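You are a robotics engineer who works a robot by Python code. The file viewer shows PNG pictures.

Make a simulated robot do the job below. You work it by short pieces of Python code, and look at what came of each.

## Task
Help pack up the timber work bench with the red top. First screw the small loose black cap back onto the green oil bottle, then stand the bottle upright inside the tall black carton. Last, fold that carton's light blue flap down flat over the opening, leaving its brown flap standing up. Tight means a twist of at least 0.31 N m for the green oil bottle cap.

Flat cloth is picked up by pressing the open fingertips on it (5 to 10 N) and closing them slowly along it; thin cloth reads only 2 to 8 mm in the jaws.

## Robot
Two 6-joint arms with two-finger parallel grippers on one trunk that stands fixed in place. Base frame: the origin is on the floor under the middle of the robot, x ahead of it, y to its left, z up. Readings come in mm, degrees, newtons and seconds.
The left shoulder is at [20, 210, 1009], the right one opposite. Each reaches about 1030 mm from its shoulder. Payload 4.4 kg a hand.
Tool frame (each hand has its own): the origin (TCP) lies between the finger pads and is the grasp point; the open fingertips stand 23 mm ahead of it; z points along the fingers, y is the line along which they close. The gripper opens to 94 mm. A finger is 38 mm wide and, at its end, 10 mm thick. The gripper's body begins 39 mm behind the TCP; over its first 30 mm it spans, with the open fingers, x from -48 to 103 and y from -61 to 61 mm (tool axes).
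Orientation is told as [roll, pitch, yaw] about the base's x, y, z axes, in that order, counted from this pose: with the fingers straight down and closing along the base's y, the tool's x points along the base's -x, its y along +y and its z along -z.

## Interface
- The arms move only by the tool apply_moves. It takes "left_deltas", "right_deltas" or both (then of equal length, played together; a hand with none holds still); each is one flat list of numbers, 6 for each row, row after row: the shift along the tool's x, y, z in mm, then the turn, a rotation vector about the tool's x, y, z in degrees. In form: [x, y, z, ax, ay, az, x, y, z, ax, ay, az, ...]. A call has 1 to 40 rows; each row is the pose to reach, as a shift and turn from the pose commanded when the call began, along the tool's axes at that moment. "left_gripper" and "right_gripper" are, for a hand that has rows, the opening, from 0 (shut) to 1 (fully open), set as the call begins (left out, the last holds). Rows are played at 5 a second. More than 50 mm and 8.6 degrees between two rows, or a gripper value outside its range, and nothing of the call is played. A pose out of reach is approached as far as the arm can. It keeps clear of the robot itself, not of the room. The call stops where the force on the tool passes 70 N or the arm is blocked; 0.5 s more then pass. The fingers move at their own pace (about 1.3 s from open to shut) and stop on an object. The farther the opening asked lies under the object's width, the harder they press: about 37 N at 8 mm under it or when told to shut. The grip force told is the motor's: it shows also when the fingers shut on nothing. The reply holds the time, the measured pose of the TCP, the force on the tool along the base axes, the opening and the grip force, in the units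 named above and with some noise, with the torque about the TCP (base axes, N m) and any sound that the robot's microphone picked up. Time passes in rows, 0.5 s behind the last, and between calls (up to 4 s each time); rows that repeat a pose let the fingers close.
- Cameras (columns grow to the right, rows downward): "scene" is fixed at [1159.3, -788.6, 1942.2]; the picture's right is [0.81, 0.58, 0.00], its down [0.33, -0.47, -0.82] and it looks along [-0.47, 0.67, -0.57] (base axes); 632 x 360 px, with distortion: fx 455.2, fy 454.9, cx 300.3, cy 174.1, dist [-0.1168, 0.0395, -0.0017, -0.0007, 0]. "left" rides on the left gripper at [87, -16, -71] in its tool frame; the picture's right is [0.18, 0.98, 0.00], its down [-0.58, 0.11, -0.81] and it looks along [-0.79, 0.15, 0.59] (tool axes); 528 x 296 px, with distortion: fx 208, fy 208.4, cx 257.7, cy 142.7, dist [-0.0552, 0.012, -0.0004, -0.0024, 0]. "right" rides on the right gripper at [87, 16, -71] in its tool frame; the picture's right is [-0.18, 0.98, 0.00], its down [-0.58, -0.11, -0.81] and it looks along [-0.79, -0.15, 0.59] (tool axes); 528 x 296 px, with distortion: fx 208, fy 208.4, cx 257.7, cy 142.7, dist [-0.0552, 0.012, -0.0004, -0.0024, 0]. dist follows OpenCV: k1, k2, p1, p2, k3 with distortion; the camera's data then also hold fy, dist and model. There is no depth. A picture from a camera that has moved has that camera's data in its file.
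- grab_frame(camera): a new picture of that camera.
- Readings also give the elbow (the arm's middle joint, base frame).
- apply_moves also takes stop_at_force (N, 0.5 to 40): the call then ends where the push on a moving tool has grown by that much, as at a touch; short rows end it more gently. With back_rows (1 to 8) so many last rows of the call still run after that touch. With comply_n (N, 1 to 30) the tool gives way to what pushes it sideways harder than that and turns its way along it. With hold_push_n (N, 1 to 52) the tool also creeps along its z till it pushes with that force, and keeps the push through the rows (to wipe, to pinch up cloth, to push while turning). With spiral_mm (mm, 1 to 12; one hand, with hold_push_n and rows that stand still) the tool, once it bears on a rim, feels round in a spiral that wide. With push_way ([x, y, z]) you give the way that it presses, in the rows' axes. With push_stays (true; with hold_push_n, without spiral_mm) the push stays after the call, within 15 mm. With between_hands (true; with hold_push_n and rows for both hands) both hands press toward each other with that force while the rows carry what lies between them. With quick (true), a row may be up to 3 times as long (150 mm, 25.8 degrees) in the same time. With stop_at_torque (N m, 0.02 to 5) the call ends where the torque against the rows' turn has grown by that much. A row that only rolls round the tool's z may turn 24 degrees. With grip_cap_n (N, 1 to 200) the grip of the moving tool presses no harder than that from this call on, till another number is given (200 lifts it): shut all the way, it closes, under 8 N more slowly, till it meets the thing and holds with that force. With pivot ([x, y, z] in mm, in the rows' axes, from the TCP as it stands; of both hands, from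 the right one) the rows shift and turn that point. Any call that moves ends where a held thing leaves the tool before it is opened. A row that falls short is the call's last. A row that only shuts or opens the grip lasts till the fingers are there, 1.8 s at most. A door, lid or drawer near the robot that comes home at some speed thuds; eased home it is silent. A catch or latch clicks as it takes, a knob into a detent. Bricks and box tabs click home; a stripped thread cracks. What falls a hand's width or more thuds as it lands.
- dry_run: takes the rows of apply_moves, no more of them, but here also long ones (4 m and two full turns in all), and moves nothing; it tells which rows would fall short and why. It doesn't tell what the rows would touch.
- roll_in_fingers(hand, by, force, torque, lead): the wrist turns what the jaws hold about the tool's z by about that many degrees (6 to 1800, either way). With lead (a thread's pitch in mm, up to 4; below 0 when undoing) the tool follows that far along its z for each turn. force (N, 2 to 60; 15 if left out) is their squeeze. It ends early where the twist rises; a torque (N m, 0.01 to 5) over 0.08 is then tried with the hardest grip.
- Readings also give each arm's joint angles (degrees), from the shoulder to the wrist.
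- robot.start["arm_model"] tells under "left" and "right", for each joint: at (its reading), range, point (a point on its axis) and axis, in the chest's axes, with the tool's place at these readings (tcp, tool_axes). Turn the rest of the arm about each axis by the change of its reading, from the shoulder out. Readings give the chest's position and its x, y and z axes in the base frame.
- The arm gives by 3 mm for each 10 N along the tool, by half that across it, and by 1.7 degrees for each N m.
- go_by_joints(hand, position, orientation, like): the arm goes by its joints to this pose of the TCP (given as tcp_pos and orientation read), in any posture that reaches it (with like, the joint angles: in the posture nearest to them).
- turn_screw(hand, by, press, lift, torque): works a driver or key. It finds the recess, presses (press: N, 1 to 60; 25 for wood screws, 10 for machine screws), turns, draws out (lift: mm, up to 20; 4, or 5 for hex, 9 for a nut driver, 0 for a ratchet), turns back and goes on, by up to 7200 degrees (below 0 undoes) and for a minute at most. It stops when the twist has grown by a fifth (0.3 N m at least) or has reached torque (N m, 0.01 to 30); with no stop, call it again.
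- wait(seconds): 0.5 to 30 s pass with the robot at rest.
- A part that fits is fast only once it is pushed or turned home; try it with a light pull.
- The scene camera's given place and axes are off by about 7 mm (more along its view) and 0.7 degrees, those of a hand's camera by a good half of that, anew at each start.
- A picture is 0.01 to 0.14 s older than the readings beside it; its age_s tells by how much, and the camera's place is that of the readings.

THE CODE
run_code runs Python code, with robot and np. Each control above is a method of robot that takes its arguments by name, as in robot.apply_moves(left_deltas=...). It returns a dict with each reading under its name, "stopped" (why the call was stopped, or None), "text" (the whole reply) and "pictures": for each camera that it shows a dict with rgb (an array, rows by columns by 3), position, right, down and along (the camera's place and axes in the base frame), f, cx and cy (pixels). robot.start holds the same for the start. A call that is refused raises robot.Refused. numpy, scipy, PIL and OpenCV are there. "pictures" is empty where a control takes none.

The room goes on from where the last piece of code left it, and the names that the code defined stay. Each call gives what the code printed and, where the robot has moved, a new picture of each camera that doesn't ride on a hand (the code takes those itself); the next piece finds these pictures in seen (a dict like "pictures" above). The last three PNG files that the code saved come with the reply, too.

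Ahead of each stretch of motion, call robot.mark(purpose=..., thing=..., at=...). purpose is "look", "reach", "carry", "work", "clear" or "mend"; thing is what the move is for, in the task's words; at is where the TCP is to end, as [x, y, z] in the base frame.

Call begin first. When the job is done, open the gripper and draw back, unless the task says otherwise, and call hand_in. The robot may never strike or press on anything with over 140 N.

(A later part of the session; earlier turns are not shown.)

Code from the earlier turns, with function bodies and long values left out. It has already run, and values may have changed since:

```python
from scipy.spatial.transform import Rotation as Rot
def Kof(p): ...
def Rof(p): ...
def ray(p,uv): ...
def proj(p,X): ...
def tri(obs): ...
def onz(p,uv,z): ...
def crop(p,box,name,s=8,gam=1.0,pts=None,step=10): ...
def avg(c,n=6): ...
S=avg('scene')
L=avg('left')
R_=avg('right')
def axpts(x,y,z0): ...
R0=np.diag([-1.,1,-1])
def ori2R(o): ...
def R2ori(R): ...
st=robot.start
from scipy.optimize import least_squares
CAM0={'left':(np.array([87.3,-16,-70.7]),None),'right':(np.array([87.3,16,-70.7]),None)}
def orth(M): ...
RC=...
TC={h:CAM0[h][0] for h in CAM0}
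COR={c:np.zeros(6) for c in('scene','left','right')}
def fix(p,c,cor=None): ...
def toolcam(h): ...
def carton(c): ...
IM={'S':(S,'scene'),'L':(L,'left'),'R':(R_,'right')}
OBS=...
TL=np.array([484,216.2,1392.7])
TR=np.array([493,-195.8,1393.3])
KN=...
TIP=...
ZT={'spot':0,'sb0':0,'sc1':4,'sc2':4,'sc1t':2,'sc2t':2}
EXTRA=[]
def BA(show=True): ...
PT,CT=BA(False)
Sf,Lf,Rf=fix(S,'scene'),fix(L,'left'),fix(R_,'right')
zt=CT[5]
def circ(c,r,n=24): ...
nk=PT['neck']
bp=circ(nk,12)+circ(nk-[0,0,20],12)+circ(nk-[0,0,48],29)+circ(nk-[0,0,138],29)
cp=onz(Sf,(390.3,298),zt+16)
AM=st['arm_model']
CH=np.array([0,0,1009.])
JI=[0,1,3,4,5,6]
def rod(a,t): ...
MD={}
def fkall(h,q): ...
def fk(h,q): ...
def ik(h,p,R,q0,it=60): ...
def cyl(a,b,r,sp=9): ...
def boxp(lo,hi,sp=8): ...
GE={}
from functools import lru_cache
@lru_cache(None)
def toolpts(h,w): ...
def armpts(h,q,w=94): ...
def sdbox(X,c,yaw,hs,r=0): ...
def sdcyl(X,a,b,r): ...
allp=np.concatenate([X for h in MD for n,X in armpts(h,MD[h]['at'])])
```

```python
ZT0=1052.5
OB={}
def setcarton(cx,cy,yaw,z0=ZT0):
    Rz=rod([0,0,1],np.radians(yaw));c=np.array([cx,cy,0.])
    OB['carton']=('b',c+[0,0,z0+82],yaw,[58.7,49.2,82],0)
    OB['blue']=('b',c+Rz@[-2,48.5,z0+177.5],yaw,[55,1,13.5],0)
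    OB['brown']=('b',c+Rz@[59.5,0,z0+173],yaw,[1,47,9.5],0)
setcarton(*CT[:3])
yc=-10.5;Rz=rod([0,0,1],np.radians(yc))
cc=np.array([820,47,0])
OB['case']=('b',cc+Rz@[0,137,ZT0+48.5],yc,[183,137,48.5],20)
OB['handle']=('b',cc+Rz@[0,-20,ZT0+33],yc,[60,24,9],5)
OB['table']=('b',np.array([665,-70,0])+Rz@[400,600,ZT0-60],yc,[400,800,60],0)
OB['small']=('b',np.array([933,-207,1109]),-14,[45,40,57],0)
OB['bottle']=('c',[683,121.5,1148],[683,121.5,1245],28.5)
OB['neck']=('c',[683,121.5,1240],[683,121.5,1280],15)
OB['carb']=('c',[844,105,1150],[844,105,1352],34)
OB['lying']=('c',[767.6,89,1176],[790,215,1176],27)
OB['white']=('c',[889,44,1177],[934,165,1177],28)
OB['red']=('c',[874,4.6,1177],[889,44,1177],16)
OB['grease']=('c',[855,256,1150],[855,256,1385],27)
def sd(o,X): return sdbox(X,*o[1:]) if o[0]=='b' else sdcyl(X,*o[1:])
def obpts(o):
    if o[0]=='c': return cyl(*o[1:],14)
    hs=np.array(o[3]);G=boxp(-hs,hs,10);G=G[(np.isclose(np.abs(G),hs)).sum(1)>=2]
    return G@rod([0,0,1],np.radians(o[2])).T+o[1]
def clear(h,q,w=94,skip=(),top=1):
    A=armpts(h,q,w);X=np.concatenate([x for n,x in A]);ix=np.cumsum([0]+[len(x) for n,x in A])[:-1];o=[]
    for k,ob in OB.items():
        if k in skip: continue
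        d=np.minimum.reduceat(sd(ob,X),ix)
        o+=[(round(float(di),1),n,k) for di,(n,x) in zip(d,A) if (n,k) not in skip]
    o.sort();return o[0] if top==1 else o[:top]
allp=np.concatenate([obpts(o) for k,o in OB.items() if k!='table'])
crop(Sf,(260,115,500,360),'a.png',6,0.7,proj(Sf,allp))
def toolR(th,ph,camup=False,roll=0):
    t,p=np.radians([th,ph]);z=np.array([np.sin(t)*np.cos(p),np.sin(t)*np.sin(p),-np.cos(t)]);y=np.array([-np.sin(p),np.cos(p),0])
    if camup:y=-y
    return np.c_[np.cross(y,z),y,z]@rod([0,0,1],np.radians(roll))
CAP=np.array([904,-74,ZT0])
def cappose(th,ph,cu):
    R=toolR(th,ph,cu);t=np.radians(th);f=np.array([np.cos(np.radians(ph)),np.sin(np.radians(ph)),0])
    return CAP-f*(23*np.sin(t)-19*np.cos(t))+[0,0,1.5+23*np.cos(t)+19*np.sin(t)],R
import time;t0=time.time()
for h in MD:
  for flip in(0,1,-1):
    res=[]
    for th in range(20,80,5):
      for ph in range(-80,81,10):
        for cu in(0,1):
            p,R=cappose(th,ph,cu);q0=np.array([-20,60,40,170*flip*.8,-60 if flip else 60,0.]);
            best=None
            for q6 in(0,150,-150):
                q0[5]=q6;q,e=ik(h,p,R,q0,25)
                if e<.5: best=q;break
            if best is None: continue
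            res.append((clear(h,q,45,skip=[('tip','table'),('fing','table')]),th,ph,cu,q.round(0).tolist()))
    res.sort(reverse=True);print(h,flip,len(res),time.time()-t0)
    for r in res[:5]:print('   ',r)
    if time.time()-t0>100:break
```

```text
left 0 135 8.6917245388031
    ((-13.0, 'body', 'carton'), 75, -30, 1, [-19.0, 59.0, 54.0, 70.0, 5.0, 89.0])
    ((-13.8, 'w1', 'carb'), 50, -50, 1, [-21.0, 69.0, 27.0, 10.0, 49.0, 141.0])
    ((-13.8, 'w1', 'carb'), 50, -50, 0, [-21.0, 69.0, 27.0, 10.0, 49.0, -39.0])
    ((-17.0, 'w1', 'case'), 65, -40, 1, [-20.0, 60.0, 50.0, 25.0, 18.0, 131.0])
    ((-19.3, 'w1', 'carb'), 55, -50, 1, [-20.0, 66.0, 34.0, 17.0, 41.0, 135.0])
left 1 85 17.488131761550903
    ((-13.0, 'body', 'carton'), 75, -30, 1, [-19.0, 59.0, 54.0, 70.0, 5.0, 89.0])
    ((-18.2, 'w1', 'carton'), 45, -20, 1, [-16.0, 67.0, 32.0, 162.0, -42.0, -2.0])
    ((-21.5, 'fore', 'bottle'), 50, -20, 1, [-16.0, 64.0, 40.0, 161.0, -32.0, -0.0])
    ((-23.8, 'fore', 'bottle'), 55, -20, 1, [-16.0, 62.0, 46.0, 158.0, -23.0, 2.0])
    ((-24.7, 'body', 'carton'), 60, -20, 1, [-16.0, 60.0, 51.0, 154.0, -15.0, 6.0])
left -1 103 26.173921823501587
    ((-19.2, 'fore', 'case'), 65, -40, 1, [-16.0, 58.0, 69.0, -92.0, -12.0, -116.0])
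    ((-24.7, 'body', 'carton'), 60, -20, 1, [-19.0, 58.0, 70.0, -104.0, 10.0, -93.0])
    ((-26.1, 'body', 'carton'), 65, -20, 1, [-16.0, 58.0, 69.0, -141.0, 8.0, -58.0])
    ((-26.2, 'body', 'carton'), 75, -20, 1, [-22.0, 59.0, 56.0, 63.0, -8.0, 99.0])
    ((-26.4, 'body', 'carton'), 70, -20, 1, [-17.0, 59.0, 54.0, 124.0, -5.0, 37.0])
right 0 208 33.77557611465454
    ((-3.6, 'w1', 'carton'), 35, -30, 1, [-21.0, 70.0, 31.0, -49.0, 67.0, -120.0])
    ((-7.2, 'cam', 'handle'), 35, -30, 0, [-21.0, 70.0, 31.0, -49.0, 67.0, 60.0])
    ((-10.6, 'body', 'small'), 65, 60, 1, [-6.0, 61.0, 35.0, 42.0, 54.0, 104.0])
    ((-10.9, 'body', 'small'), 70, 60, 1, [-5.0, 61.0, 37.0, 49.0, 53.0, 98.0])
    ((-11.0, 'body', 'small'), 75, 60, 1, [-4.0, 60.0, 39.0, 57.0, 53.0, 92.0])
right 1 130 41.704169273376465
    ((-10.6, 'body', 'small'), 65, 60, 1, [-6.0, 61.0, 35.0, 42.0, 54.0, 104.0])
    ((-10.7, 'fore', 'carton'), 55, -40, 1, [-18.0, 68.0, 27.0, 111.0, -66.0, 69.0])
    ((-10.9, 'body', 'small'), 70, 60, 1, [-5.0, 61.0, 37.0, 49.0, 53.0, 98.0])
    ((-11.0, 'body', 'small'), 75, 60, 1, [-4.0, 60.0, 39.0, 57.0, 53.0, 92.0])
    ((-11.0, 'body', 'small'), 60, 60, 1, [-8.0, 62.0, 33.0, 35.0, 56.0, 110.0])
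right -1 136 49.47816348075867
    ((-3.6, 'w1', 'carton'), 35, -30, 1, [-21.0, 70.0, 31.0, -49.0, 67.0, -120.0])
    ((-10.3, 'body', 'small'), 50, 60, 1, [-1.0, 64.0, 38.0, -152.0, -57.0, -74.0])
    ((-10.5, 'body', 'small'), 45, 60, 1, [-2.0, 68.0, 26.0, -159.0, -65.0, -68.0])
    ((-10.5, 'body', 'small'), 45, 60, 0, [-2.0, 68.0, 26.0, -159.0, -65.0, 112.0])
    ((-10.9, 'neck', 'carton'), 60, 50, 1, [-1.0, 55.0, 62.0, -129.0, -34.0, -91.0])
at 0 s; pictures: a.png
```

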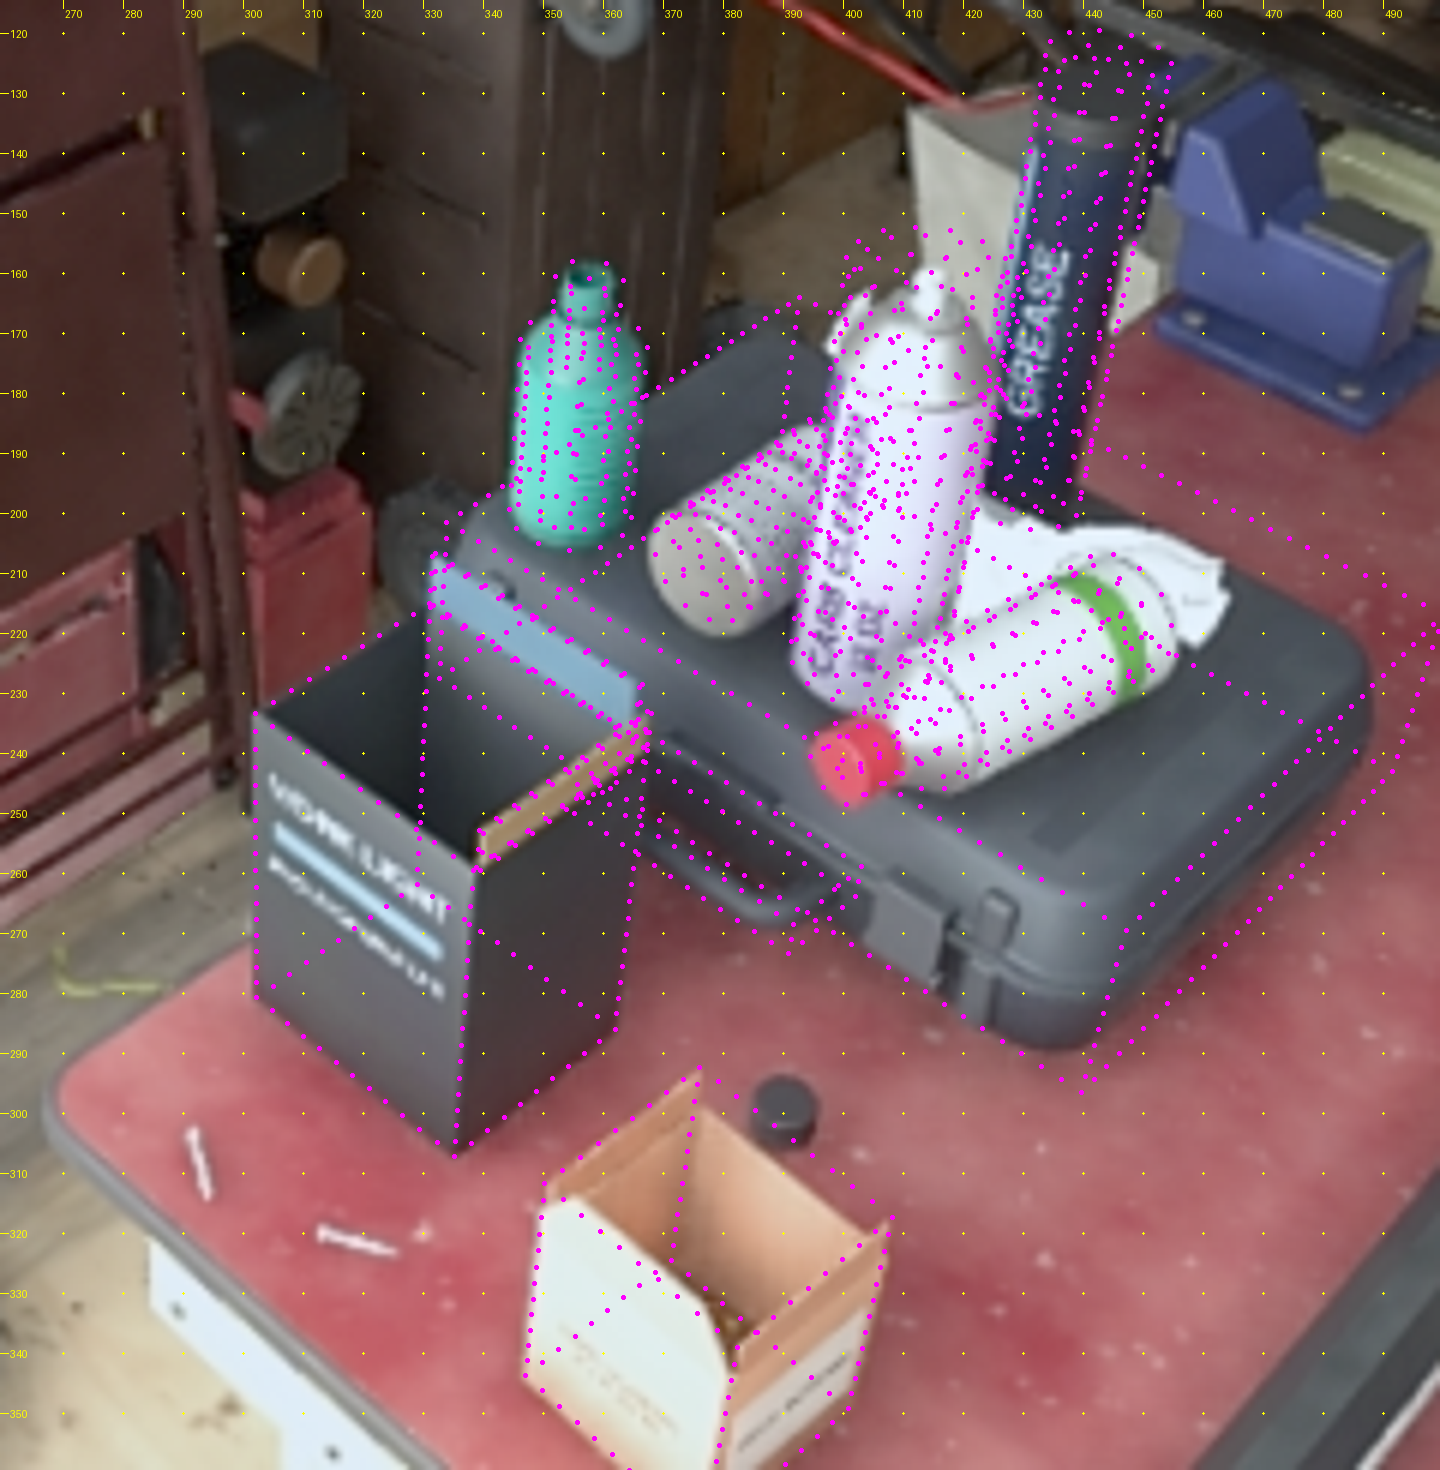

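```python
from scipy.optimize import minimize
OB['case']=('b',cc+Rz@[-3,130,ZT0+48.5],yc,[180,130,48.5],20)
def cappose(th,ph,cu,fw=0):
    R=toolR(th,ph,cu);t=np.radians(th);f=np.array([np.cos(np.radians(ph)),np.sin(np.radians(ph)),0])
    return CAP-f*(fw+23*np.sin(t)-19*np.cos(t))+[0,0,1.5+23*np.cos(t)+19*np.sin(t)],R
SK=[('tip','table'),('fing','table')]
t0=time.time()
for h,q0 in(('right',[-21,70,31,-49,67,-120]),('left',[-21,69,27,10,49,141]),('left',[-16,67,32,162,-42,0]),('right',[-18,68,27,111,-66,69])):
    res=[]
    for fw in(0,6):
      for th in np.arange(22,60,2):
        for ph in range(-60,-9,4):
            p,R=cappose(th,ph,1,fw);q,e=ik(h,p,R,q0,40)
            if e<.5: res.append((clear(h,q,45,skip=SK,top=4),fw,int(th),ph,q.round(0).tolist()))
    res.sort(reverse=True);print(h,q0,len(res),time.time()-t0)
    for r in res[:7]:print('   ',r)
```

```text
right [-21, 70, 31, -49, 67, -120] 263 5.573005437850952
    ([(-3.4, 'w1', 'carton'), (-3.3, 'neck', 'carton'), (-0.9, 'neck', 'blue'), (-0.2, 'w1', 'blue')], 0, 34, -28, [-20.0, 70.0, 30.0, -47.0, 67.0, -123.0])
    ([(-4.8, 'w1', 'carton'), (-3.1, 'neck', 'carton'), (-1.3, 'body', 'carton'), (-0.9, 'neck', 'blue')], 6, 32, -28, [-21.0, 71.0, 28.0, -45.0, 69.0, -125.0])
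    ([(-5.6, 'w1', 'carton'), (-4.3, 'body', 'carton'), (-3.0, 'neck', 'carton'), (-0.6, 'w1', 'brown')], 6, 34, -28, [-21.0, 68.0, 35.0, -48.0, 65.0, -120.0])
    ([(-5.9, 'w1', 'carton'), (-3.3, 'neck', 'carton'), (-2.3, 'w0', 'case'), (-1.4, 'body', 'carton')], 0, 36, -28, [-20.0, 67.0, 37.0, -50.0, 63.0, -119.0])
    ([(-6.0, 'body', 'carton'), (-3.1, 'w0', 'case'), (-1.4, 'w1', 'carton'), (-0.7, 'w1', 'brown')], 6, 34, -32, [-21.0, 70.0, 30.0, -48.0, 69.0, -119.0])
    ([(-6.1, 'w0', 'case'), (-5.2, 'w1', 'carton'), (-4.2, 'body', 'carton'), (-3.2, 'neck', 'carton')], 0, 38, -28, [-20.0, 66.0, 42.0, -54.0, 60.0, -115.0])
    ([(-6.3, 'w1', 'carton'), (-6.1, 'neck', 'carton'), (-0.9, 'w1', 'blue'), (-0.7, 'w1', 'brown')], 6, 32, -24, [-20.0, 68.0, 33.0, -44.0, 65.0, -127.0])
left [-21, 69, 27, 10, 49, 141] 105 11.39540982246399
    ([(-9.1, 'w0', 'carton'), (-8.5, 'neck', 'red'), (-2.7, 'w1', 'carb'), (-2.1, 'body', 'handle')], 6, 44, -48, [-22.0, 73.0, 19.0, 3.0, 57.0, 148.0])
    ([(-10.1, 'w0', 'carton'), (-5.6, 'w1', 'carb'), (-5.4, 'neck', 'red'), (-4.9, 'body', 'handle')], 6, 46, -48, [-22.0, 70.0, 26.0, 5.0, 52.0, 146.0])
    ([(-10.2, 'w0', 'carton'), (-8.5, 'w1', 'carb'), (-7.1, 'neck', 'red'), (-6.1, 'body', 'handle')], 6, 48, -48, [-21.0, 68.0, 30.0, 7.0, 48.0, 145.0])
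    ([(-10.6, 'w0', 'carton'), (-7.6, 'neck', 'red'), (-2.9, 'w1', 'carb'), (-1.7, 'body', 'handle')], 0, 46, -48, [-22.0, 73.0, 20.0, 5.0, 55.0, 147.0])
    ([(-10.6, 'w0', 'carton'), (-8.6, 'w1', 'carb'), (-6.4, 'neck', 'red'), (-6.2, 'body', 'handle')], 0, 50, -48, [-21.0, 68.0, 30.0, 9.0, 46.0, 143.0])
    ([(-11.2, 'w1', 'carb'), (-8.3, 'w0', 'carton'), (-6.8, 'body', 'handle'), (-3.5, 'w1', 'lying')], 6, 50, -48, [-21.0, 66.0, 33.0, 9.0, 44.0, 143.0])
    ([(-11.4, 'w1', 'carb'), (-9.6, 'w0', 'carton'), (-6.9, 'body', 'handle'), (-4.0, 'w1', 'lying')], 0, 52, -48, [-21.0, 67.0, 33.0, 11.0, 43.0, 141.0])
left [-16, 67, 32, 162, -42, 0] 62 17.698203802108765
    ([(-18.1, 'w1', 'carton'), (-16.6, 'fore', 'bottle'), (-13.1, 'neck', 'carton'), (-7.7, 'body', 'carton')], 0, 44, -20, [-16.0, 68.0, 30.0, 163.0, -44.0, -3.0])
    ([(-18.1, 'w1', 'carton'), (-18.0, 'fore', 'bottle'), (-13.6, 'body', 'carton'), (-13.1, 'neck', 'carton')], 6, 44, -20, [-16.0, 66.0, 34.0, 162.0, -42.0, -2.0])
    ([(-18.3, 'w1', 'carton'), (-16.4, 'fore', 'bottle'), (-12.9, 'neck', 'carton'), (-11.0, 'body', 'carton')], 6, 42, -20, [-16.0, 68.0, 29.0, 163.0, -47.0, -3.0])
    ([(-18.4, 'fore', 'bottle'), (-17.9, 'w1', 'carton'), (-12.5, 'neck', 'carton'), (-10.2, 'body', 'carton')], 0, 46, -20, [-16.0, 66.0, 34.0, 162.0, -40.0, -2.0])
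    ([(-18.5, 'w1', 'carton'), (-13.1, 'fore', 'bottle'), (-12.7, 'neck', 'carton'), (-8.3, 'body', 'carton')], 6, 40, -20, [-17.0, 70.0, 24.0, 163.0, -52.0, -4.0])
    ([(-18.7, 'w1', 'carton'), (-13.6, 'fore', 'bottle'), (-12.9, 'neck', 'carton'), (-5.1, 'body', 'carton')], 0, 42, -20, [-16.0, 70.0, 25.0, 163.0, -49.0, -4.0])
    ([(-19.0, 'w1', 'carton'), (-12.6, 'neck', 'carton'), (-8.7, 'fore', 'bottle'), (-5.4, 'body', 'carton')], 6, 38, -20, [-17.0, 74.0, 14.0, 164.0, -59.0, -6.0])
right [-18, 68, 27, 111, -66, 69] 205 22.81879162788391
    ([(-6.4, 'body', 'carton'), (-6.2, 'fore', 'carton'), (-5.0, 'w0', 'carton'), (-3.8, 'body', 'handle')], 6, 56, -36, [-18.0, 64.0, 34.0, 109.0, -61.0, 71.0])
    ([(-7.1, 'w0', 'carton'), (-6.4, 'body', 'carton'), (-4.1, 'fore', 'carton'), (-0.7, 'w0', 'blue')], 6, 50, -36, [-17.0, 66.0, 28.0, 118.0, -64.0, 64.0])
    ([(-7.3, 'w0', 'carton'), (-5.9, 'body', 'carton'), (-4.2, 'fore', 'carton'), (-0.9, 'w0', 'blue')], 6, 48, -36, [-17.0, 67.0, 26.0, 120.0, -66.0, 61.0])
    ([(-7.3, 'fore', 'carton'), (-6.6, 'body', 'carton'), (-5.8, 'w0', 'carton'), (-5.2, 'w1', 'case')], 6, 58, -36, [-19.0, 64.0, 36.0, 106.0, -61.0, 74.0])
    ([(-7.4, 'body', 'handle'), (-7.1, 'fore', 'carton'), (-4.6, 'w1', 'case'), (-2.8, 'body', 'carton')], 6, 56, -40, [-19.0, 67.0, 29.0, 109.0, -66.0, 72.0])
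    ([(-7.5, 'w0', 'carton'), (-7.3, 'fore', 'carton'), (-6.6, 'body', 'carton'), (-0.9, 'fore', 'blue')], 6, 44, -36, [-16.0, 69.0, 20.0, 125.0, -69.0, 56.0])
    ([(-7.7, 'w0', 'carton'), (-6.2, 'body', 'carton'), (-5.6, 'fore', 'carton'), (-0.7, 'w0', 'blue')], 6, 46, -36, [-17.0, 68.0, 23.0, 123.0, -67.0, 59.0])
at 0 s; pictures: none, as the robot has not moved
```

```python
def cappose2(th,ph,roll,fw):
    p,R=cappose(th,ph,1,fw);c=CAP+[0,0,8]
    f=np.array([np.cos(np.radians(ph)),np.sin(np.radians(ph)),0]);Q=rod(f,np.radians(roll))
    return c+Q@(p-c)+[0,0,25*abs(np.sin(np.radians(roll)))],Q@R
def best(h,q0,x0,rollmax=0,fw=3,minel=18):
    def f(x,det=False):
        roll=np.clip(x[2],-rollmax,rollmax)
        p,R=cappose2(x[0],x[1],roll,fw);q,e=ik(h,p,R,q0,40)
        if det: return clear(h,q,45,skip=SK,top=4),np.round([x[0],x[1],roll],1),q.round(0)
        return -clear(h,q,45,skip=SK)[0]+3*e+2*max(0,minel-q[2])
    s=minimize(f,x0,method='Nelder-Mead',options=dict(maxfev=90,initial_simplex=np.array([x0,x0,x0,x0])+np.array([[0,0,0],[3,0,0],[0,5,0],[0,0,4]])))
    return f(s.x,True)
qr=[-21,70,31,-49,67,-120]
print('roll',best('right',qr,[34,-28,0],10,8))
print('roll',best('left',[-22,73,19,3,57,148],[44,-48,0],10,8))
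for dx,dy,dyaw in[(-35,0,0),(-25,-25,0),(-12,-33,0),(0,-35,0),(-15,-20,0),(-8,-40,0),(-20,-35,0),(-12,-33,10),(-12,-33,-10),(-12,-33,20)]:
    setcarton(CT[0]+dx,CT[1]+dy,CT[2]+dyaw)
    print(dx,dy,dyaw,best('right',qr,[34,-22,0]))
    print('      L',best('left',[-22,73,19,3,57,148],[44,-42,0]))
setcarton(*CT[:3])
```

```text
roll ([(-0.4, 'body', 'carton'), (-0.4, 'w1', 'blue'), (-0.4, 'w1', 'brown'), (-0.3, 'w0', 'case')], array([ 33.5, -21.5,  -5.9]), array([ -21.,   69.,   32.,  -48.,   67., -130.]))
roll ([(-7.5, 'neck', 'red'), (-7.5, 'w0', 'carton'), (-6.9, 'w1', 'carb'), (-4.6, 'body', 'handle')], array([ 45. , -49.7,   0.7]), array([-22.,  71.,  23.,   5.,  54., 145.]))
-35 0 0 ([(-5.6, 'fore', 'carton'), (-3.6, 'w0', 'case'), (0.2, 'fore', 'blue'), (1.2, 'w1', 'blue')], array([ 37.2, -27. ,   0. ]), array([ -20.,   65.,   43.,  -53.,   60., -116.]))
      L ([(-6.9, 'neck', 'red'), (-6.9, 'w0', 'carton'), (-6.1, 'w1', 'carb'), (-4.1, 'body', 'handle')], array([ 46.8, -48.3,   0. ]), array([-22.,  70.,  25.,   6.,  51., 145.]))
-25 -25 0 ([(6.0, 'w0', 'carb'), (6.0, 'w0', 'case'), (6.0, 'w1', 'brown'), (7.0, 'w1', 'blue')], array([ 32.9, -26. ,   0. ]), array([ -20.,   69.,   31.,  -45.,   66., -125.]))
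      L ([(-3.3, 'body', 'handle'), (-3.3, 'neck', 'red'), (-3.3, 'w0', 'carton'), (-0.9, 'w0', 'blue')], array([ 48.1, -45.4,   0. ]), array([-22.,  67.,  32.,   5.,  45., 148.]))
-12 -33 0 ([(6.9, 'w0', 'carb'), (6.9, 'w0', 'case'), (7.0, 'w1', 'blue'), (10.2, 'w1', 'brown')], array([ 32.8, -25.3,   0. ]), array([ -20.,   69.,   32.,  -45.,   66., -126.]))
      L ([(-1.6, 'body', 'handle'), (-1.6, 'neck', 'red'), (-1.6, 'w0', 'carton'), (-0.9, 'w0', 'blue')], array([ 47.4, -44.3,   0. ]), array([-22.,  68.,  32.,   3.,  45., 150.]))
0 -35 0 ([(6.7, 'w0', 'carb'), (6.7, 'w0', 'case'), (6.8, 'w1', 'blue'), (9.1, 'body', 'carton')], array([ 32.8, -25.5,   0. ]), array([ -20.,   69.,   32.,  -45.,   66., -125.]))
      L ([(-1.8, 'body', 'handle'), (-1.8, 'w0', 'carton'), (-1.5, 'neck', 'red'), (-0.7, 'w0', 'blue')], array([ 47.5, -44.3,   0. ]), array([-22.,  67.,  32.,   3.,  45., 150.]))
-15 -20 0 ([(0.9, 'w1', 'blue'), (0.9, 'w1', 'brown'), (3.1, 'w0', 'case'), (3.6, 'w0', 'lying')], array([ 35.1, -24.9,   0. ]), array([ -20.,   66.,   39.,  -49.,   61., -121.]))
      L ([(-5.2, 'neck', 'red'), (-5.2, 'w0', 'carton'), (-4.8, 'w1', 'carb'), (-3.4, 'body', 'handle')], array([ 47.3, -47.4,   0. ]), array([-22.,  69.,  28.,   6.,  49., 146.]))
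-8 -40 0 ([(9.6, 'w0', 'carb'), (9.6, 'w0', 'case'), (9.8, 'w1', 'blue'), (11.8, 'body', 'red')], array([ 32.6, -23.4,   0. ]), array([ -20.,   68.,   33.,  -44.,   65., -127.]))
      L ([(-0.0, 'body', 'handle'), (-0.0, 'w0', 'carton'), (1.0, 'neck', 'red'), (1.3, 'w0', 'blue')], array([ 47.6, -42.1,   0. ]), array([-22.,  67.,  34.,   1.,  42., 154.]))
-20 -35 0 ([(8.9, 'w0', 'carb'), (8.9, 'w0', 'case'), (9.0, 'w1', 'blue'), (10.7, 'w1', 'brown')], array([ 32.6, -23.9,   0. ]), array([ -20.,   69.,   33.,  -44.,   65., -127.]))
      L ([(-0.7, 'body', 'handle'), (-0.7, 'w0', 'carton'), (-0.2, 'neck', 'red'), (0.8, 'w0', 'blue')], array([ 47.4, -43.1,   0. ]), array([-22.,  67.,  33.,   2.,  44., 152.]))
-12 -33 10 ([(0.6, 'w1', 'blue'), (1.7, 'w1', 'carton'), (1.9, 'w1', 'brown'), (3.6, 'w0', 'case')], array([ 38.9, -20.7,   0. ]), array([ -20.,   62.,   50.,  -54.,   53., -118.]))
      L ([(-3.3, 'w0', 'carton'), (-3.2, 'body', 'handle'), (-0.6, 'w0', 'blue'), (0.3, 'neck', 'red')], array([ 50.7, -43.4,   0. ]), array([-22.,  65.,  38.,   5.,  38., 149.]))
-12 -33 -10 ([(10.4, 'w0', 'carb'), (10.4, 'w0', 'case'), (10.5, 'w1', 'blue'), (12.1, 'body', 'red')], array([ 32.5, -22.8,   0. ]), array([ -20.,   68.,   33.,  -44.,   64., -128.]))
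      L ([(-1.0, 'body', 'handle'), (-1.0, 'w0', 'carton'), (-0.7, 'neck', 'red'), (2.5, 'w0', 'blue')], array([ 47.4, -43.5,   0. ]), array([-22.,  67.,  33.,   2.,  44., 152.]))
-12 -33 20 ([(0.3, 'w1', 'blue'), (0.3, 'w1', 'brown'), (1.0, 'w1', 'carton'), (8.4, 'neck', 'brown')], array([ 34.6, -20.5,   0. ]), array([ -20.,   65.,   41.,  -47.,   59., -126.]))
      L ([(-4.3, 'neck', 'red'), (-4.3, 'w0', 'carton'), (-3.8, 'body', 'handle'), (-3.1, 'w1', 'carb')], array([ 48.4, -46.2,   0. ]), array([-22.,  68.,  31.,   6.,  46., 147.]))
at 0 s; pictures: none, as the robot has not moved
```

```python
def best(h,q0,x0,cu=1,fw=3,minel=18):
    def f(x,det=False):
        p,R=cappose(x[0],x[1],cu,fw);q,e=ik(h,p,R,q0,40)
        if det: return clear(h,q,45,skip=SK,top=6),np.round(x,1),q.round(0)
        return -clear(h,q,45,skip=SK)[0]+3*e+2*max(0,minel-q[2])
    s=minimize(f,x0,method='Nelder-Mead',options=dict(maxfev=70,initial_simplex=np.array([x0,x0,x0])+np.array([[0,0],[3,0],[0,5]])))
    return f(s.x,True)
for dx,dy,dyaw in[(0,-900,0),(-15,-38,-12),(-25,-33,-12),(-30,-28,-15),(-20,-36,-20),(-10,-40,-20),(-28,-30,-22),(-35,-45,-15),(-45,-50,-15),(-60,-55,-20)]:
    setcarton(CT[0]+dx,CT[1]+dy,CT[2]+dyaw)
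    print(dx,dy,dyaw,best('right',qr,[32,-18]))
    print('     cu0',best('right',qr[:5]+[55],[32,-18],0))
setcarton(*CT[:3])
```

```text
0 -900 0 ([(29.8, 'body', 'small'), (30.1, 'body', 'handle'), (32.9, 'body', 'red'), (36.9, 'fing', 'handle'), (37.0, 'body', 'table'), (42.1, 'tip', 'handle')], array([38.2, 11.1]), array([ -17.,   58.,   52.,  -31.,   40., -162.]))
     cu0 ([(28.7, 'body', 'red'), (28.7, 'cam', 'table'), (28.9, 'body', 'small'), (31.6, 'body', 'handle'), (37.7, 'fing', 'handle'), (42.6, 'tip', 'handle')], array([30.6, 13.3]), array([-18.,  65.,  34., -23.,  57.,   7.]))
-15 -38 -12 ([(13.3, 'body', 'red'), (13.4, 'w1', 'blue'), (13.6, 'w0', 'carb'), (14.0, 'w0', 'case'), (16.7, 'body', 'handle'), (18.1, 'w1', 'carton')], array([ 32.2, -20.3]), array([ -20.,   68.,   34.,  -43.,   63., -130.]))
     cu0 ([(11.2, 'cam', 'handle'), (11.3, 'w1', 'blue'), (12.1, 'w0', 'carb'), (14.1, 'body', 'red'), (16.3, 'w1', 'carton'), (17.0, 'body', 'handle')], array([ 31.3, -18.9]), array([-20.,  68.,  32., -41.,  64.,  47.]))
-25 -33 -12 ([(12.5, 'w0', 'carb'), (12.5, 'w0', 'case'), (12.6, 'fore', 'carton'), (12.7, 'body', 'red'), (14.3, 'fore', 'blue'), (14.6, 'w1', 'blue')], array([ 32.4, -21.3]), array([ -20.,   68.,   34.,  -43.,   63., -129.]))
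     cu0 ([(10.4, 'cam', 'handle'), (10.4, 'fore', 'carton'), (10.8, 'w1', 'blue'), (11.8, 'fore', 'blue'), (13.2, 'w0', 'case'), (13.8, 'body', 'red')], array([ 33.7, -19. ]), array([-20.,  65.,  39., -45.,  59.,  51.]))
-30 -28 -15 ([(9.3, 'fore', 'carton'), (9.3, 'w0', 'carb'), (9.3, 'w0', 'case'), (10.9, 'fore', 'blue'), (11.7, 'body', 'red'), (15.1, 'w0', 'lying')], array([ 32.6, -23.6]), array([ -20.,   68.,   33.,  -44.,   65., -127.]))
     cu0 ([(6.5, 'cam', 'handle'), (6.5, 'fore', 'carton'), (8.3, 'fore', 'blue'), (10.3, 'w0', 'case'), (12.1, 'w0', 'lying'), (12.8, 'body', 'red')], array([ 34.1, -20.7]), array([-20.,  66.,  39., -46.,  60.,  53.]))
-20 -36 -20 ([(14.3, 'body', 'red'), (14.3, 'fore', 'carton'), (15.4, 'w0', 'carb'), (15.9, 'w1', 'blue'), (16.1, 'body', 'handle'), (16.1, 'fore', 'blue')], array([ 31.9, -18.5]), array([ -20.,   67.,   35.,  -42.,   62., -132.]))
     cu0 ([(13.6, 'cam', 'handle'), (13.6, 'fore', 'carton'), (14.7, 'body', 'red'), (14.8, 'w1', 'blue'), (15.2, 'fore', 'blue'), (15.8, 'w0', 'carb')], array([ 31.8, -17.8]), array([-20.,  67.,  34., -41.,  62.,  47.]))
-10 -40 -20 ([(14.2, 'body', 'red'), (14.3, 'w0', 'carb'), (14.4, 'w1', 'blue'), (16.4, 'body', 'handle'), (16.8, 'w0', 'case'), (20.2, 'w1', 'carton')], array([ 31.8, -18.7]), array([ -20.,   68.,   34.,  -42.,   63., -133.]))
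     cu0 ([(13.4, 'cam', 'handle'), (13.4, 'w0', 'carb'), (13.4, 'w1', 'blue'), (14.6, 'body', 'red'), (16.6, 'body', 'handle'), (18.8, 'w0', 'case')], array([ 31.2, -17.9]), array([-20.,  68.,  32., -41.,  64.,  46.]))
-28 -30 -22 ([(10.3, 'w0', 'carb'), (10.3, 'w0', 'case'), (10.6, 'fore', 'carton'), (12.1, 'body', 'red'), (12.7, 'fore', 'blue'), (16.2, 'w0', 'lying')], array([ 32.5, -22.9]), array([ -20.,   68.,   33.,  -44.,   64., -128.]))
     cu0 ([(8.4, 'cam', 'handle'), (8.4, 'fore', 'carton'), (8.5, 'w0', 'case'), (11.4, 'fore', 'blue'), (11.9, 'body', 'handle'), (13.2, 'body', 'red')], array([ 36.4, -19.4]), array([-20.,  63.,  46., -50.,  55.,  57.]))
-35 -45 -15 ([(14.9, 'body', 'red'), (15.0, 'w0', 'carb'), (15.4, 'fore', 'carton'), (16.2, 'body', 'handle'), (16.6, 'fore', 'blue'), (18.7, 'w0', 'case')], array([ 31.5, -17.5]), array([ -20.,   68.,   33.,  -41.,   63., -134.]))
     cu0 ([(14.7, 'cam', 'handle'), (14.8, 'w0', 'carb'), (15.0, 'body', 'red'), (15.2, 'fore', 'carton'), (16.3, 'body', 'handle'), (16.5, 'fore', 'blue')], array([ 31.3, -17.3]), array([-20.,  68.,  33., -41.,  63.,  45.]))
-45 -50 -15 ([(15.4, 'body', 'red'), (15.7, 'w0', 'carb'), (15.8, 'fore', 'carton'), (16.1, 'body', 'handle'), (16.7, 'fore', 'blue'), (19.9, 'w0', 'case')], array([ 31.3, -16.7]), array([ -20.,   67.,   34.,  -40.,   63., -135.]))
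     cu0 ([(15.3, 'body', 'red'), (15.3, 'w0', 'carb'), (15.6, 'cam', 'handle'), (15.9, 'fore', 'carton'), (16.2, 'body', 'handle'), (17.0, 'fore', 'blue')], array([ 31.3, -16.9]), array([-20.,  68.,  33., -40.,  63.,  45.]))
-60 -55 -20 ([(15.0, 'body', 'red'), (15.1, 'w0', 'carb'), (15.5, 'fore', 'carton'), (16.2, 'body', 'handle'), (16.7, 'fore', 'blue'), (19.0, 'w0', 'case')], array([ 31.4, -17.4]), array([ -20.,   68.,   33.,  -41.,   63., -134.]))
     cu0 ([(15.2, 'body', 'red'), (15.2, 'cam', 'handle'), (15.2, 'fore', 'carton'), (15.2, 'w0', 'carb'), (16.2, 'body', 'handle'), (16.4, 'fore', 'blue')], array([ 31.3, -17. ]), array([-20.,  68.,  33., -41.,  63.,  45.]))
at 0 s; pictures: none, as the robot has not moved
```

```python
from scipy.interpolate import PchipInterpolator, CubicSpline
from scipy.spatial.transform import RotationSpline, Slerp
def meas(r,h): return np.array(r[h+'_tcp_pos'],float),ori2R(r[h+'_orientation'])
def qof(r,h): return np.array(r[h+'_joint angles'])[JI]
r=robot.grab_frame(camera='scene');print(r.keys())
def path(wps,v=38,w=7.0,ease=True,n=None):
    Pp=np.array([p for p,R in wps],float);Rr=Rot.from_matrix([R for p,R in wps])
    d=np.array([max(np.linalg.norm(Pp[i+1]-Pp[i])/v,np.degrees((Rr[i].inv()*Rr[i+1]).magnitude())/w,1e-3) for i in range(len(Pp)-1)])
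    s=np.r_[0,np.cumsum(d)];fp=PchipInterpolator(s,Pp);fr=Slerp(s,Rr)
    ss=np.linspace(0,s[-1],400);X=fp(ss);Q=fr(ss)
    c=np.r_[0,np.cumsum(np.maximum(np.linalg.norm(np.diff(X,axis=0),axis=1)/v,np.degrees((Q[:-1].inv()*Q[1:]).magnitude())/w)+1e-9)]
    prof=lambda n:np.minimum(1,np.minimum(np.arange(1,n+1)-.3,np.arange(n,0,-1)-.3)/2.4) if ease else np.ones(n)
    if n is None:
        n=1
        while prof(n).sum()<c[-1]: n+=1
    u=np.interp(np.cumsum(prof(n))/prof(n).sum()*c[-1],c,ss)
    return [(fp(t),fr(min(t,s[-1])).as_matrix()) for t in u]
CMD={h:(MD[h]['tcp'].copy(),R0.copy()) for h in MD}
QN={h:MD[h]['at'].copy() for h in MD}
def rows(h,ps):
    p0,Rc=CMD[h];o=[]
    for p,R in ps: o+=list(Rc.T@(p-p0))+list(np.degrees(Rot.from_matrix(Rc.T@R).as_rotvec()))
    return [round(float(x),3) for x in o]
def check(h,ps,w=94,skip=(),q=None,show=True):
    q=QN[h] if q is None else q
    for p,R in ps:
        q,e=ik(h,p,R,q)
        if show: print(p.round(0),q.round(0),round(e,1),clear(h,q,w,skip,2))
    return q
LAST=None
def report(r,hs):
    global LAST;LAST=r
    print('t',r['clock'],'stopped:',r['stopped'])
    for h in MD: QN[h]=qof(r,h)
    for h in hs:
        p,R=meas(r,h)
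        print(h,p,r[h+'_orientation'],'err',(p-CMD[h][0]).round(1),np.degrees(Rot.from_matrix(R@CMD[h][1].T).as_rotvec()).round(1),'F',r[h+'_wrist_force'],'T',r[h+'_torque'],'w',r[h+'_gripper_width'],r[h+'_gripper_force'],'q',QN[h])
    for l in r['text'].split('\n'):
        if not l.startswith(('left_','right_','chest','clock')): print('  >',l)
def go(left=None,right=None,lg=None,rg=None,**kw):
    a={}
    for h,ps,g in(('left',left,lg),('right',right,rg)):
        if ps is not None:
            a[h+'_deltas']=rows(h,ps)
            if g is not None: a[h+'_gripper']=g/94
    r=robot.apply_moves(**a,**kw);hs=[]
    for h,ps in(('left',left),('right',right)):
        if ps is not None:
            hs.append(h);CMD[h]=meas(r,h) if (r['stopped'] or 'hold_push_n' in kw or 'comply_n' in kw) else (np.array(ps[-1][0]),np.array(ps[-1][1]))
    report(r,hs);return r
wall=(PT['tA']+PT['tB'])/2
Rp=toolR(14,CT[2]);pin=wall+[0,0,-2];pre=pin+[-10,2,48]
ps1=path([CMD['right'],(np.array([665,-160,1335.]),toolR(11,-9)),(pre,Rp)])
q=check('right',ps1,40);check('right',[(pin,Rp)],40,skip=['carton'],q=q)
print(robot.dry_run(right_deltas=rows('right',ps1+[(pin,Rp)]))['text'])
```

```text
dict_keys(['stopped', 'text', 'taken', 'pictures'])
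[ 503. -193. 1392.] [-31.  14.  74. -18. 102.  29.] 0.0 [(226.2, 'tip', 'carton'), (242.1, 'fing', 'carton')]
[ 528. -188. 1389.] [-30.  17.  71. -19. 101.  29.] 0.0 [(205.5, 'tip', 'carton'), (223.0, 'fing', 'carton')]
[ 562. -180. 1381.] [-29.  20.  67. -20.  99.  30.] 0.0 [(176.5, 'tip', 'carton'), (196.0, 'fing', 'carton')]
[ 596. -173. 1370.] [-28.  24.  64. -21.  96.  30.] 0.0 [(148.5, 'tip', 'carton'), (169.9, 'fing', 'carton')]
[ 628. -167. 1355.] [-27.  27.  61. -23.  93.  31.] 0.0 [(123.0, 'tip', 'carton'), (142.2, 'tip', 'blue')]
[ 660. -161. 1338.] [-26.  31.  59. -24.  90.  33.] 0.0 [(101.0, 'tip', 'carton'), (118.9, 'tip', 'blue')]
[ 689. -156. 1317.] [-25.  34.  56. -25.  88.  33.] 0.0 [(75.0, 'tip', 'carton'), (96.2, 'tip', 'blue')]
[ 713. -152. 1291.] [-24.  37.  56. -26.  85.  34.] 0.0 [(47.9, 'tip', 'carton'), (70.3, 'fing', 'carton')]
[ 729. -150. 1271.] [-23.  38.  56. -26.  82.  35.] 0.0 [(27.5, 'tip', 'carton'), (49.9, 'fing', 'carton')]
[ 735. -149. 1262.] [-23.  39.  56. -26.  81.  35.] 0.0 [(18.9, 'tip', 'carton'), (41.2, 'fing', 'carton')]
[ 745. -151. 1214.] [-21.  40.  62. -27.  75.  36.] 0.0 [(38.3, 'tip', 'brown'), (40.1, 'fing', 'brown')]
every row is in reach
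at 0 s; pictures: scene
```

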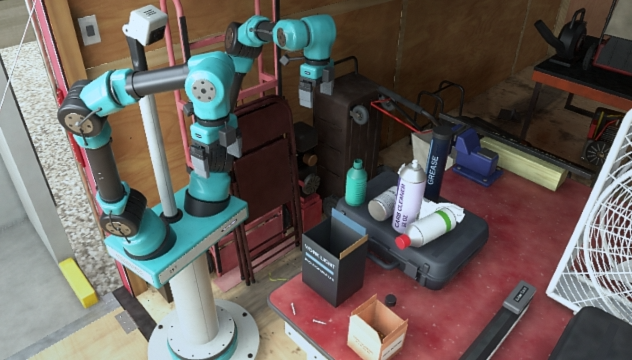

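```python
def dvec(h,q,w,skip):
    A=armpts(h,q,w)[3:];X=np.concatenate([x for n,x in A]);ix=np.cumsum([0]+[len(x) for n,x in A])[:-1];o=[]
    for k,ob in OB.items():
        if k in skip: continue
        d=np.minimum.reduceat(sd(ob,X),ix)
        o+=[di for di,(n,x) in zip(d,A) if (n,k) not in skip]
    return np.array(o)
def trajopt(h,Q,w=45,skip=(),want=24,iters=25,wc=1.5):
    Q=np.array(Q,float);N=len(Q)
    def feat(q):
        p,R=fk(h,q);return np.r_[p,(p-177*R[:,2]),q*[2,2,1,1,1,3]]
    def col(q): return wc*np.r_[np.maximum(0,want-dvec(h,q,w,skip)),2*max(0,28-q[2])]
    D1=np.diff(np.eye(N),axis=0)*.15;D2=np.diff(np.eye(N),2,axis=0)*.6;D=np.r_[D1,D2]
    def total(Q): return np.sum((D@np.array([feat(q) for q in Q]))**2)+sum(np.sum(col(q)**2) for q in Q[1:-1])
    lam=3;cur=total(Q)
    for it in range(iters):
        F=np.array([feat(q) for q in Q]);r1=(D@F).ravel();n=6*(N-2);J1=np.zeros((len(r1),n));H=np.zeros((n,n));g=np.zeros(n)
        for i in range(1,N-1):
            c0=col(Q[i]);Jc=np.zeros((len(c0),6))
            for j in range(6):
                q=Q[i].copy();q[j]+=.1
                J1[:,6*(i-1)+j]=np.outer(D[:,i],(feat(q)-F[i])/.1).ravel()
                if c0.max()>0: Jc[:,j]=(col(q)-c0)/.1
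            s=slice(6*i-6,6*i);H[s,s]+=Jc.T@Jc;g[s]+=Jc.T@c0
        H+=J1.T@J1;g+=J1.T@r1
        for k in range(7):
            Q2=Q.copy();Q2[1:-1]-=np.linalg.solve(H+lam*np.diag(np.tile([15,15,4,1,1,.3],N-2)),g).reshape(-1,6);c=total(Q2)
            if c<cur: Q,cur=Q2,c;lam/=2.5;break
            lam*=4
        else: break
    return Q
def shifted(p,R,dx,dy,dyaw):
    Q=rod([0,0,1],np.radians(dyaw));c=np.array([CT[0],CT[1],0]);return c+[dx,dy,0]+Q@(p-c),Q@R
SH=(-15,-37,-16)
setcarton(CT[0]+SH[0],CT[1]+SH[1],CT[2]+SH[2])
pa,Ra=shifted(pre,Rp,*SH);qa,e=ik('right',pa,Ra,QN['right'])
pe,Re=cappose(32,-19.5,1,3);qe,e=ik('right',pe,Re,qr)
qm,e=ik('right',np.array([820,-80,1280.]),toolR(45,-10,1),qr);print(qa,qm,qe,e)
Q=np.r_[np.linspace(qa,qm,8)[:-1],np.linspace(qm,qe,11)]
t0=time.time();Q=trajopt('right',Q,45,SK+['grease']);print(time.time()-t0)
def desc(h,q):
    p,R=fk(h,q);z=R[:,2];return p.round(0),round(np.degrees(np.arccos(-z[2]))),round(np.degrees(np.arctan2(z[1],z[0])))
for q in Q: print(desc('right',q),q.round(0),clear('right',q,45,SK,3))
setcarton(*CT[:3])
```

```text
[-21.73955766  34.33994695  64.34702421 -29.53605638  80.29146968
  51.80620823] [ -25.74917728   42.74965088   61.17075597  -51.87008803   52.59399715
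 -128.31494063] [ -19.94783322   67.48977404   34.04500077  -42.34038262   62.97732211
 -131.40285957] 0.03678465373614918
9.0710129737854
(array([ 708., -179., 1262.]), 14, -27) [-22.  34.  64. -30.  80.  52.] [(18.9, 'tip', 'carton'), (41.2, 'fing', 'carton'), (45.7, 'tip', 'brown')]
(array([ 728., -173., 1271.]), 20, -26) [-22.  35.  64. -35.  76.  40.] [(24.0, 'tip', 'carton'), (32.4, 'tip', 'brown'), (45.2, 'fing', 'carton')]
(array([ 748., -168., 1280.]), 27, -25) [-23.  36.  63. -40.  72.  28.] [(29.0, 'tip', 'carton'), (34.2, 'tip', 'brown'), (34.6, 'tip', 'blue')]
(array([ 768., -161., 1289.]), 33, -25) [-23.  38.  62. -45.  68.  16.] [(27.7, 'tip', 'blue'), (33.9, 'tip', 'carton'), (36.0, 'tip', 'brown')]
(array([ 786., -154., 1296.]), 38, -24) [-24.  39.  61. -50.  65.   4.] [(25.1, 'tip', 'blue'), (32.1, 'tip', 'brown'), (38.8, 'tip', 'carton')]
(array([ 803., -147., 1302.]), 43, -24) [-24.  41.  60. -54.  62.  -8.] [(23.5, 'tip', 'blue'), (26.7, 'tip', 'brown'), (37.1, 'fing', 'blue')]
(array([ 820., -138., 1303.]), 47, -24) [-24.  42.  58. -58.  60. -20.] [(24.1, 'tip', 'blue'), (27.4, 'tip', 'brown'), (34.0, 'fing', 'blue')]
(array([ 835., -129., 1302.]), 50, -24) [-24.  45.  56. -61.  59. -32.] [(29.4, 'tip', 'blue'), (30.7, 'fing', 'blue'), (32.0, 'tip', 'brown')]
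(array([ 850., -120., 1297.]), 52, -24) [-24.  47.  54. -64.  58. -44.] [(30.7, 'fing', 'blue'), (34.6, 'tip', 'blue'), (36.7, 'fing', 'brown')]
(array([ 864., -112., 1290.]), 54, -24) [-24.  49.  51. -65.  57. -55.] [(32.2, 'body', 'blue'), (34.4, 'fing', 'blue'), (38.0, 'fing', 'brown')]
(array([ 876., -104., 1279.]), 55, -25) [-23.  52.  48. -66.  57. -66.] [(27.0, 'body', 'blue'), (37.0, 'body', 'brown'), (37.0, 'fing', 'blue')]
(array([ 887.,  -98., 1266.]), 55, -25) [-23.  55.  45. -67.  57. -77.] [(23.9, 'body', 'blue'), (30.4, 'body', 'brown'), (38.3, 'fing', 'blue')]
(array([ 897.,  -93., 1248.]), 54, -26) [-23.  58.  42. -66.  58. -88.] [(24.0, 'body', 'blue'), (27.5, 'body', 'brown'), (33.5, 'body', 'carton')]
(array([ 903.,  -90., 1226.]), 53, -27) [-23.  60.  40. -65.  59. -98.] [(23.5, 'body', 'blue'), (26.6, 'body', 'brown'), (28.8, 'body', 'carton')]
(array([ 906.,  -89., 1198.]), 50, -27) [ -22.   62.   39.  -62.   60. -108.] [(22.4, 'body', 'blue'), (24.7, 'body', 'carton'), (24.8, 'body', 'brown')]
(array([ 906.,  -90., 1165.]), 45, -28) [ -21.   63.   39.  -58.   61. -117.] [(18.1, 'body', 'red'), (21.3, 'body', 'blue'), (21.5, 'body', 'carton')]
(array([ 905.,  -85., 1125.]), 39, -26) [ -21.   65.   38.  -51.   62. -125.] [(17.3, 'body', 'red'), (20.8, 'body', 'carton'), (22.0, 'fore', 'blue')]
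(array([ 905.,  -74., 1084.]), 32, -19) [ -20.   67.   34.  -42.   63. -131.] [(13.6, 'w1', 'blue'), (13.7, 'body', 'red'), (14.0, 'w0', 'carb')]
at 0 s; pictures: none, as the robot has not moved
```

```python
robot.mark(purpose='reach',thing='tall black carton',at=pin.round(0).tolist())
r=go(right=ps1,rg=40)
R1=avg('right',4);S1=avg('scene',3)
pp=[PT[k] for k in('tA','tB','tC','tD','f0','f1','br0','br1','sb1','sb2')]+[[874,4.6,1177],CAP+[0,0,16]]
crop(fix(R1,'right'),(100,0,528,220),'a.png',4,0.65,proj(fix(R1,'right'),pp),20)
allp=np.concatenate([X for n,X in armpts('right',QN['right'],40)])
crop(S1,(230,100,420,320),'b.png',6,0.7,proj(Sf,allp[::5]))
```

```text
t 2.4 stopped: None
right [ 734.4 -147.6 1263. ] [-0.1, -13.7, -11.3] err [-0.5  1.7  0.7] [-0.   0.3  0.1] F [0.4, 0.0, -0.7] T [0.01, 0.03, -0.02] w 39.8 0.1 q [-22.7  39.1  56.  -26.3  81.5  34.7]
  > right joints allow a turn about the tool's z of: [130.0, -200.0]
at 2 s; pictures: scene, a.png, b.png
```

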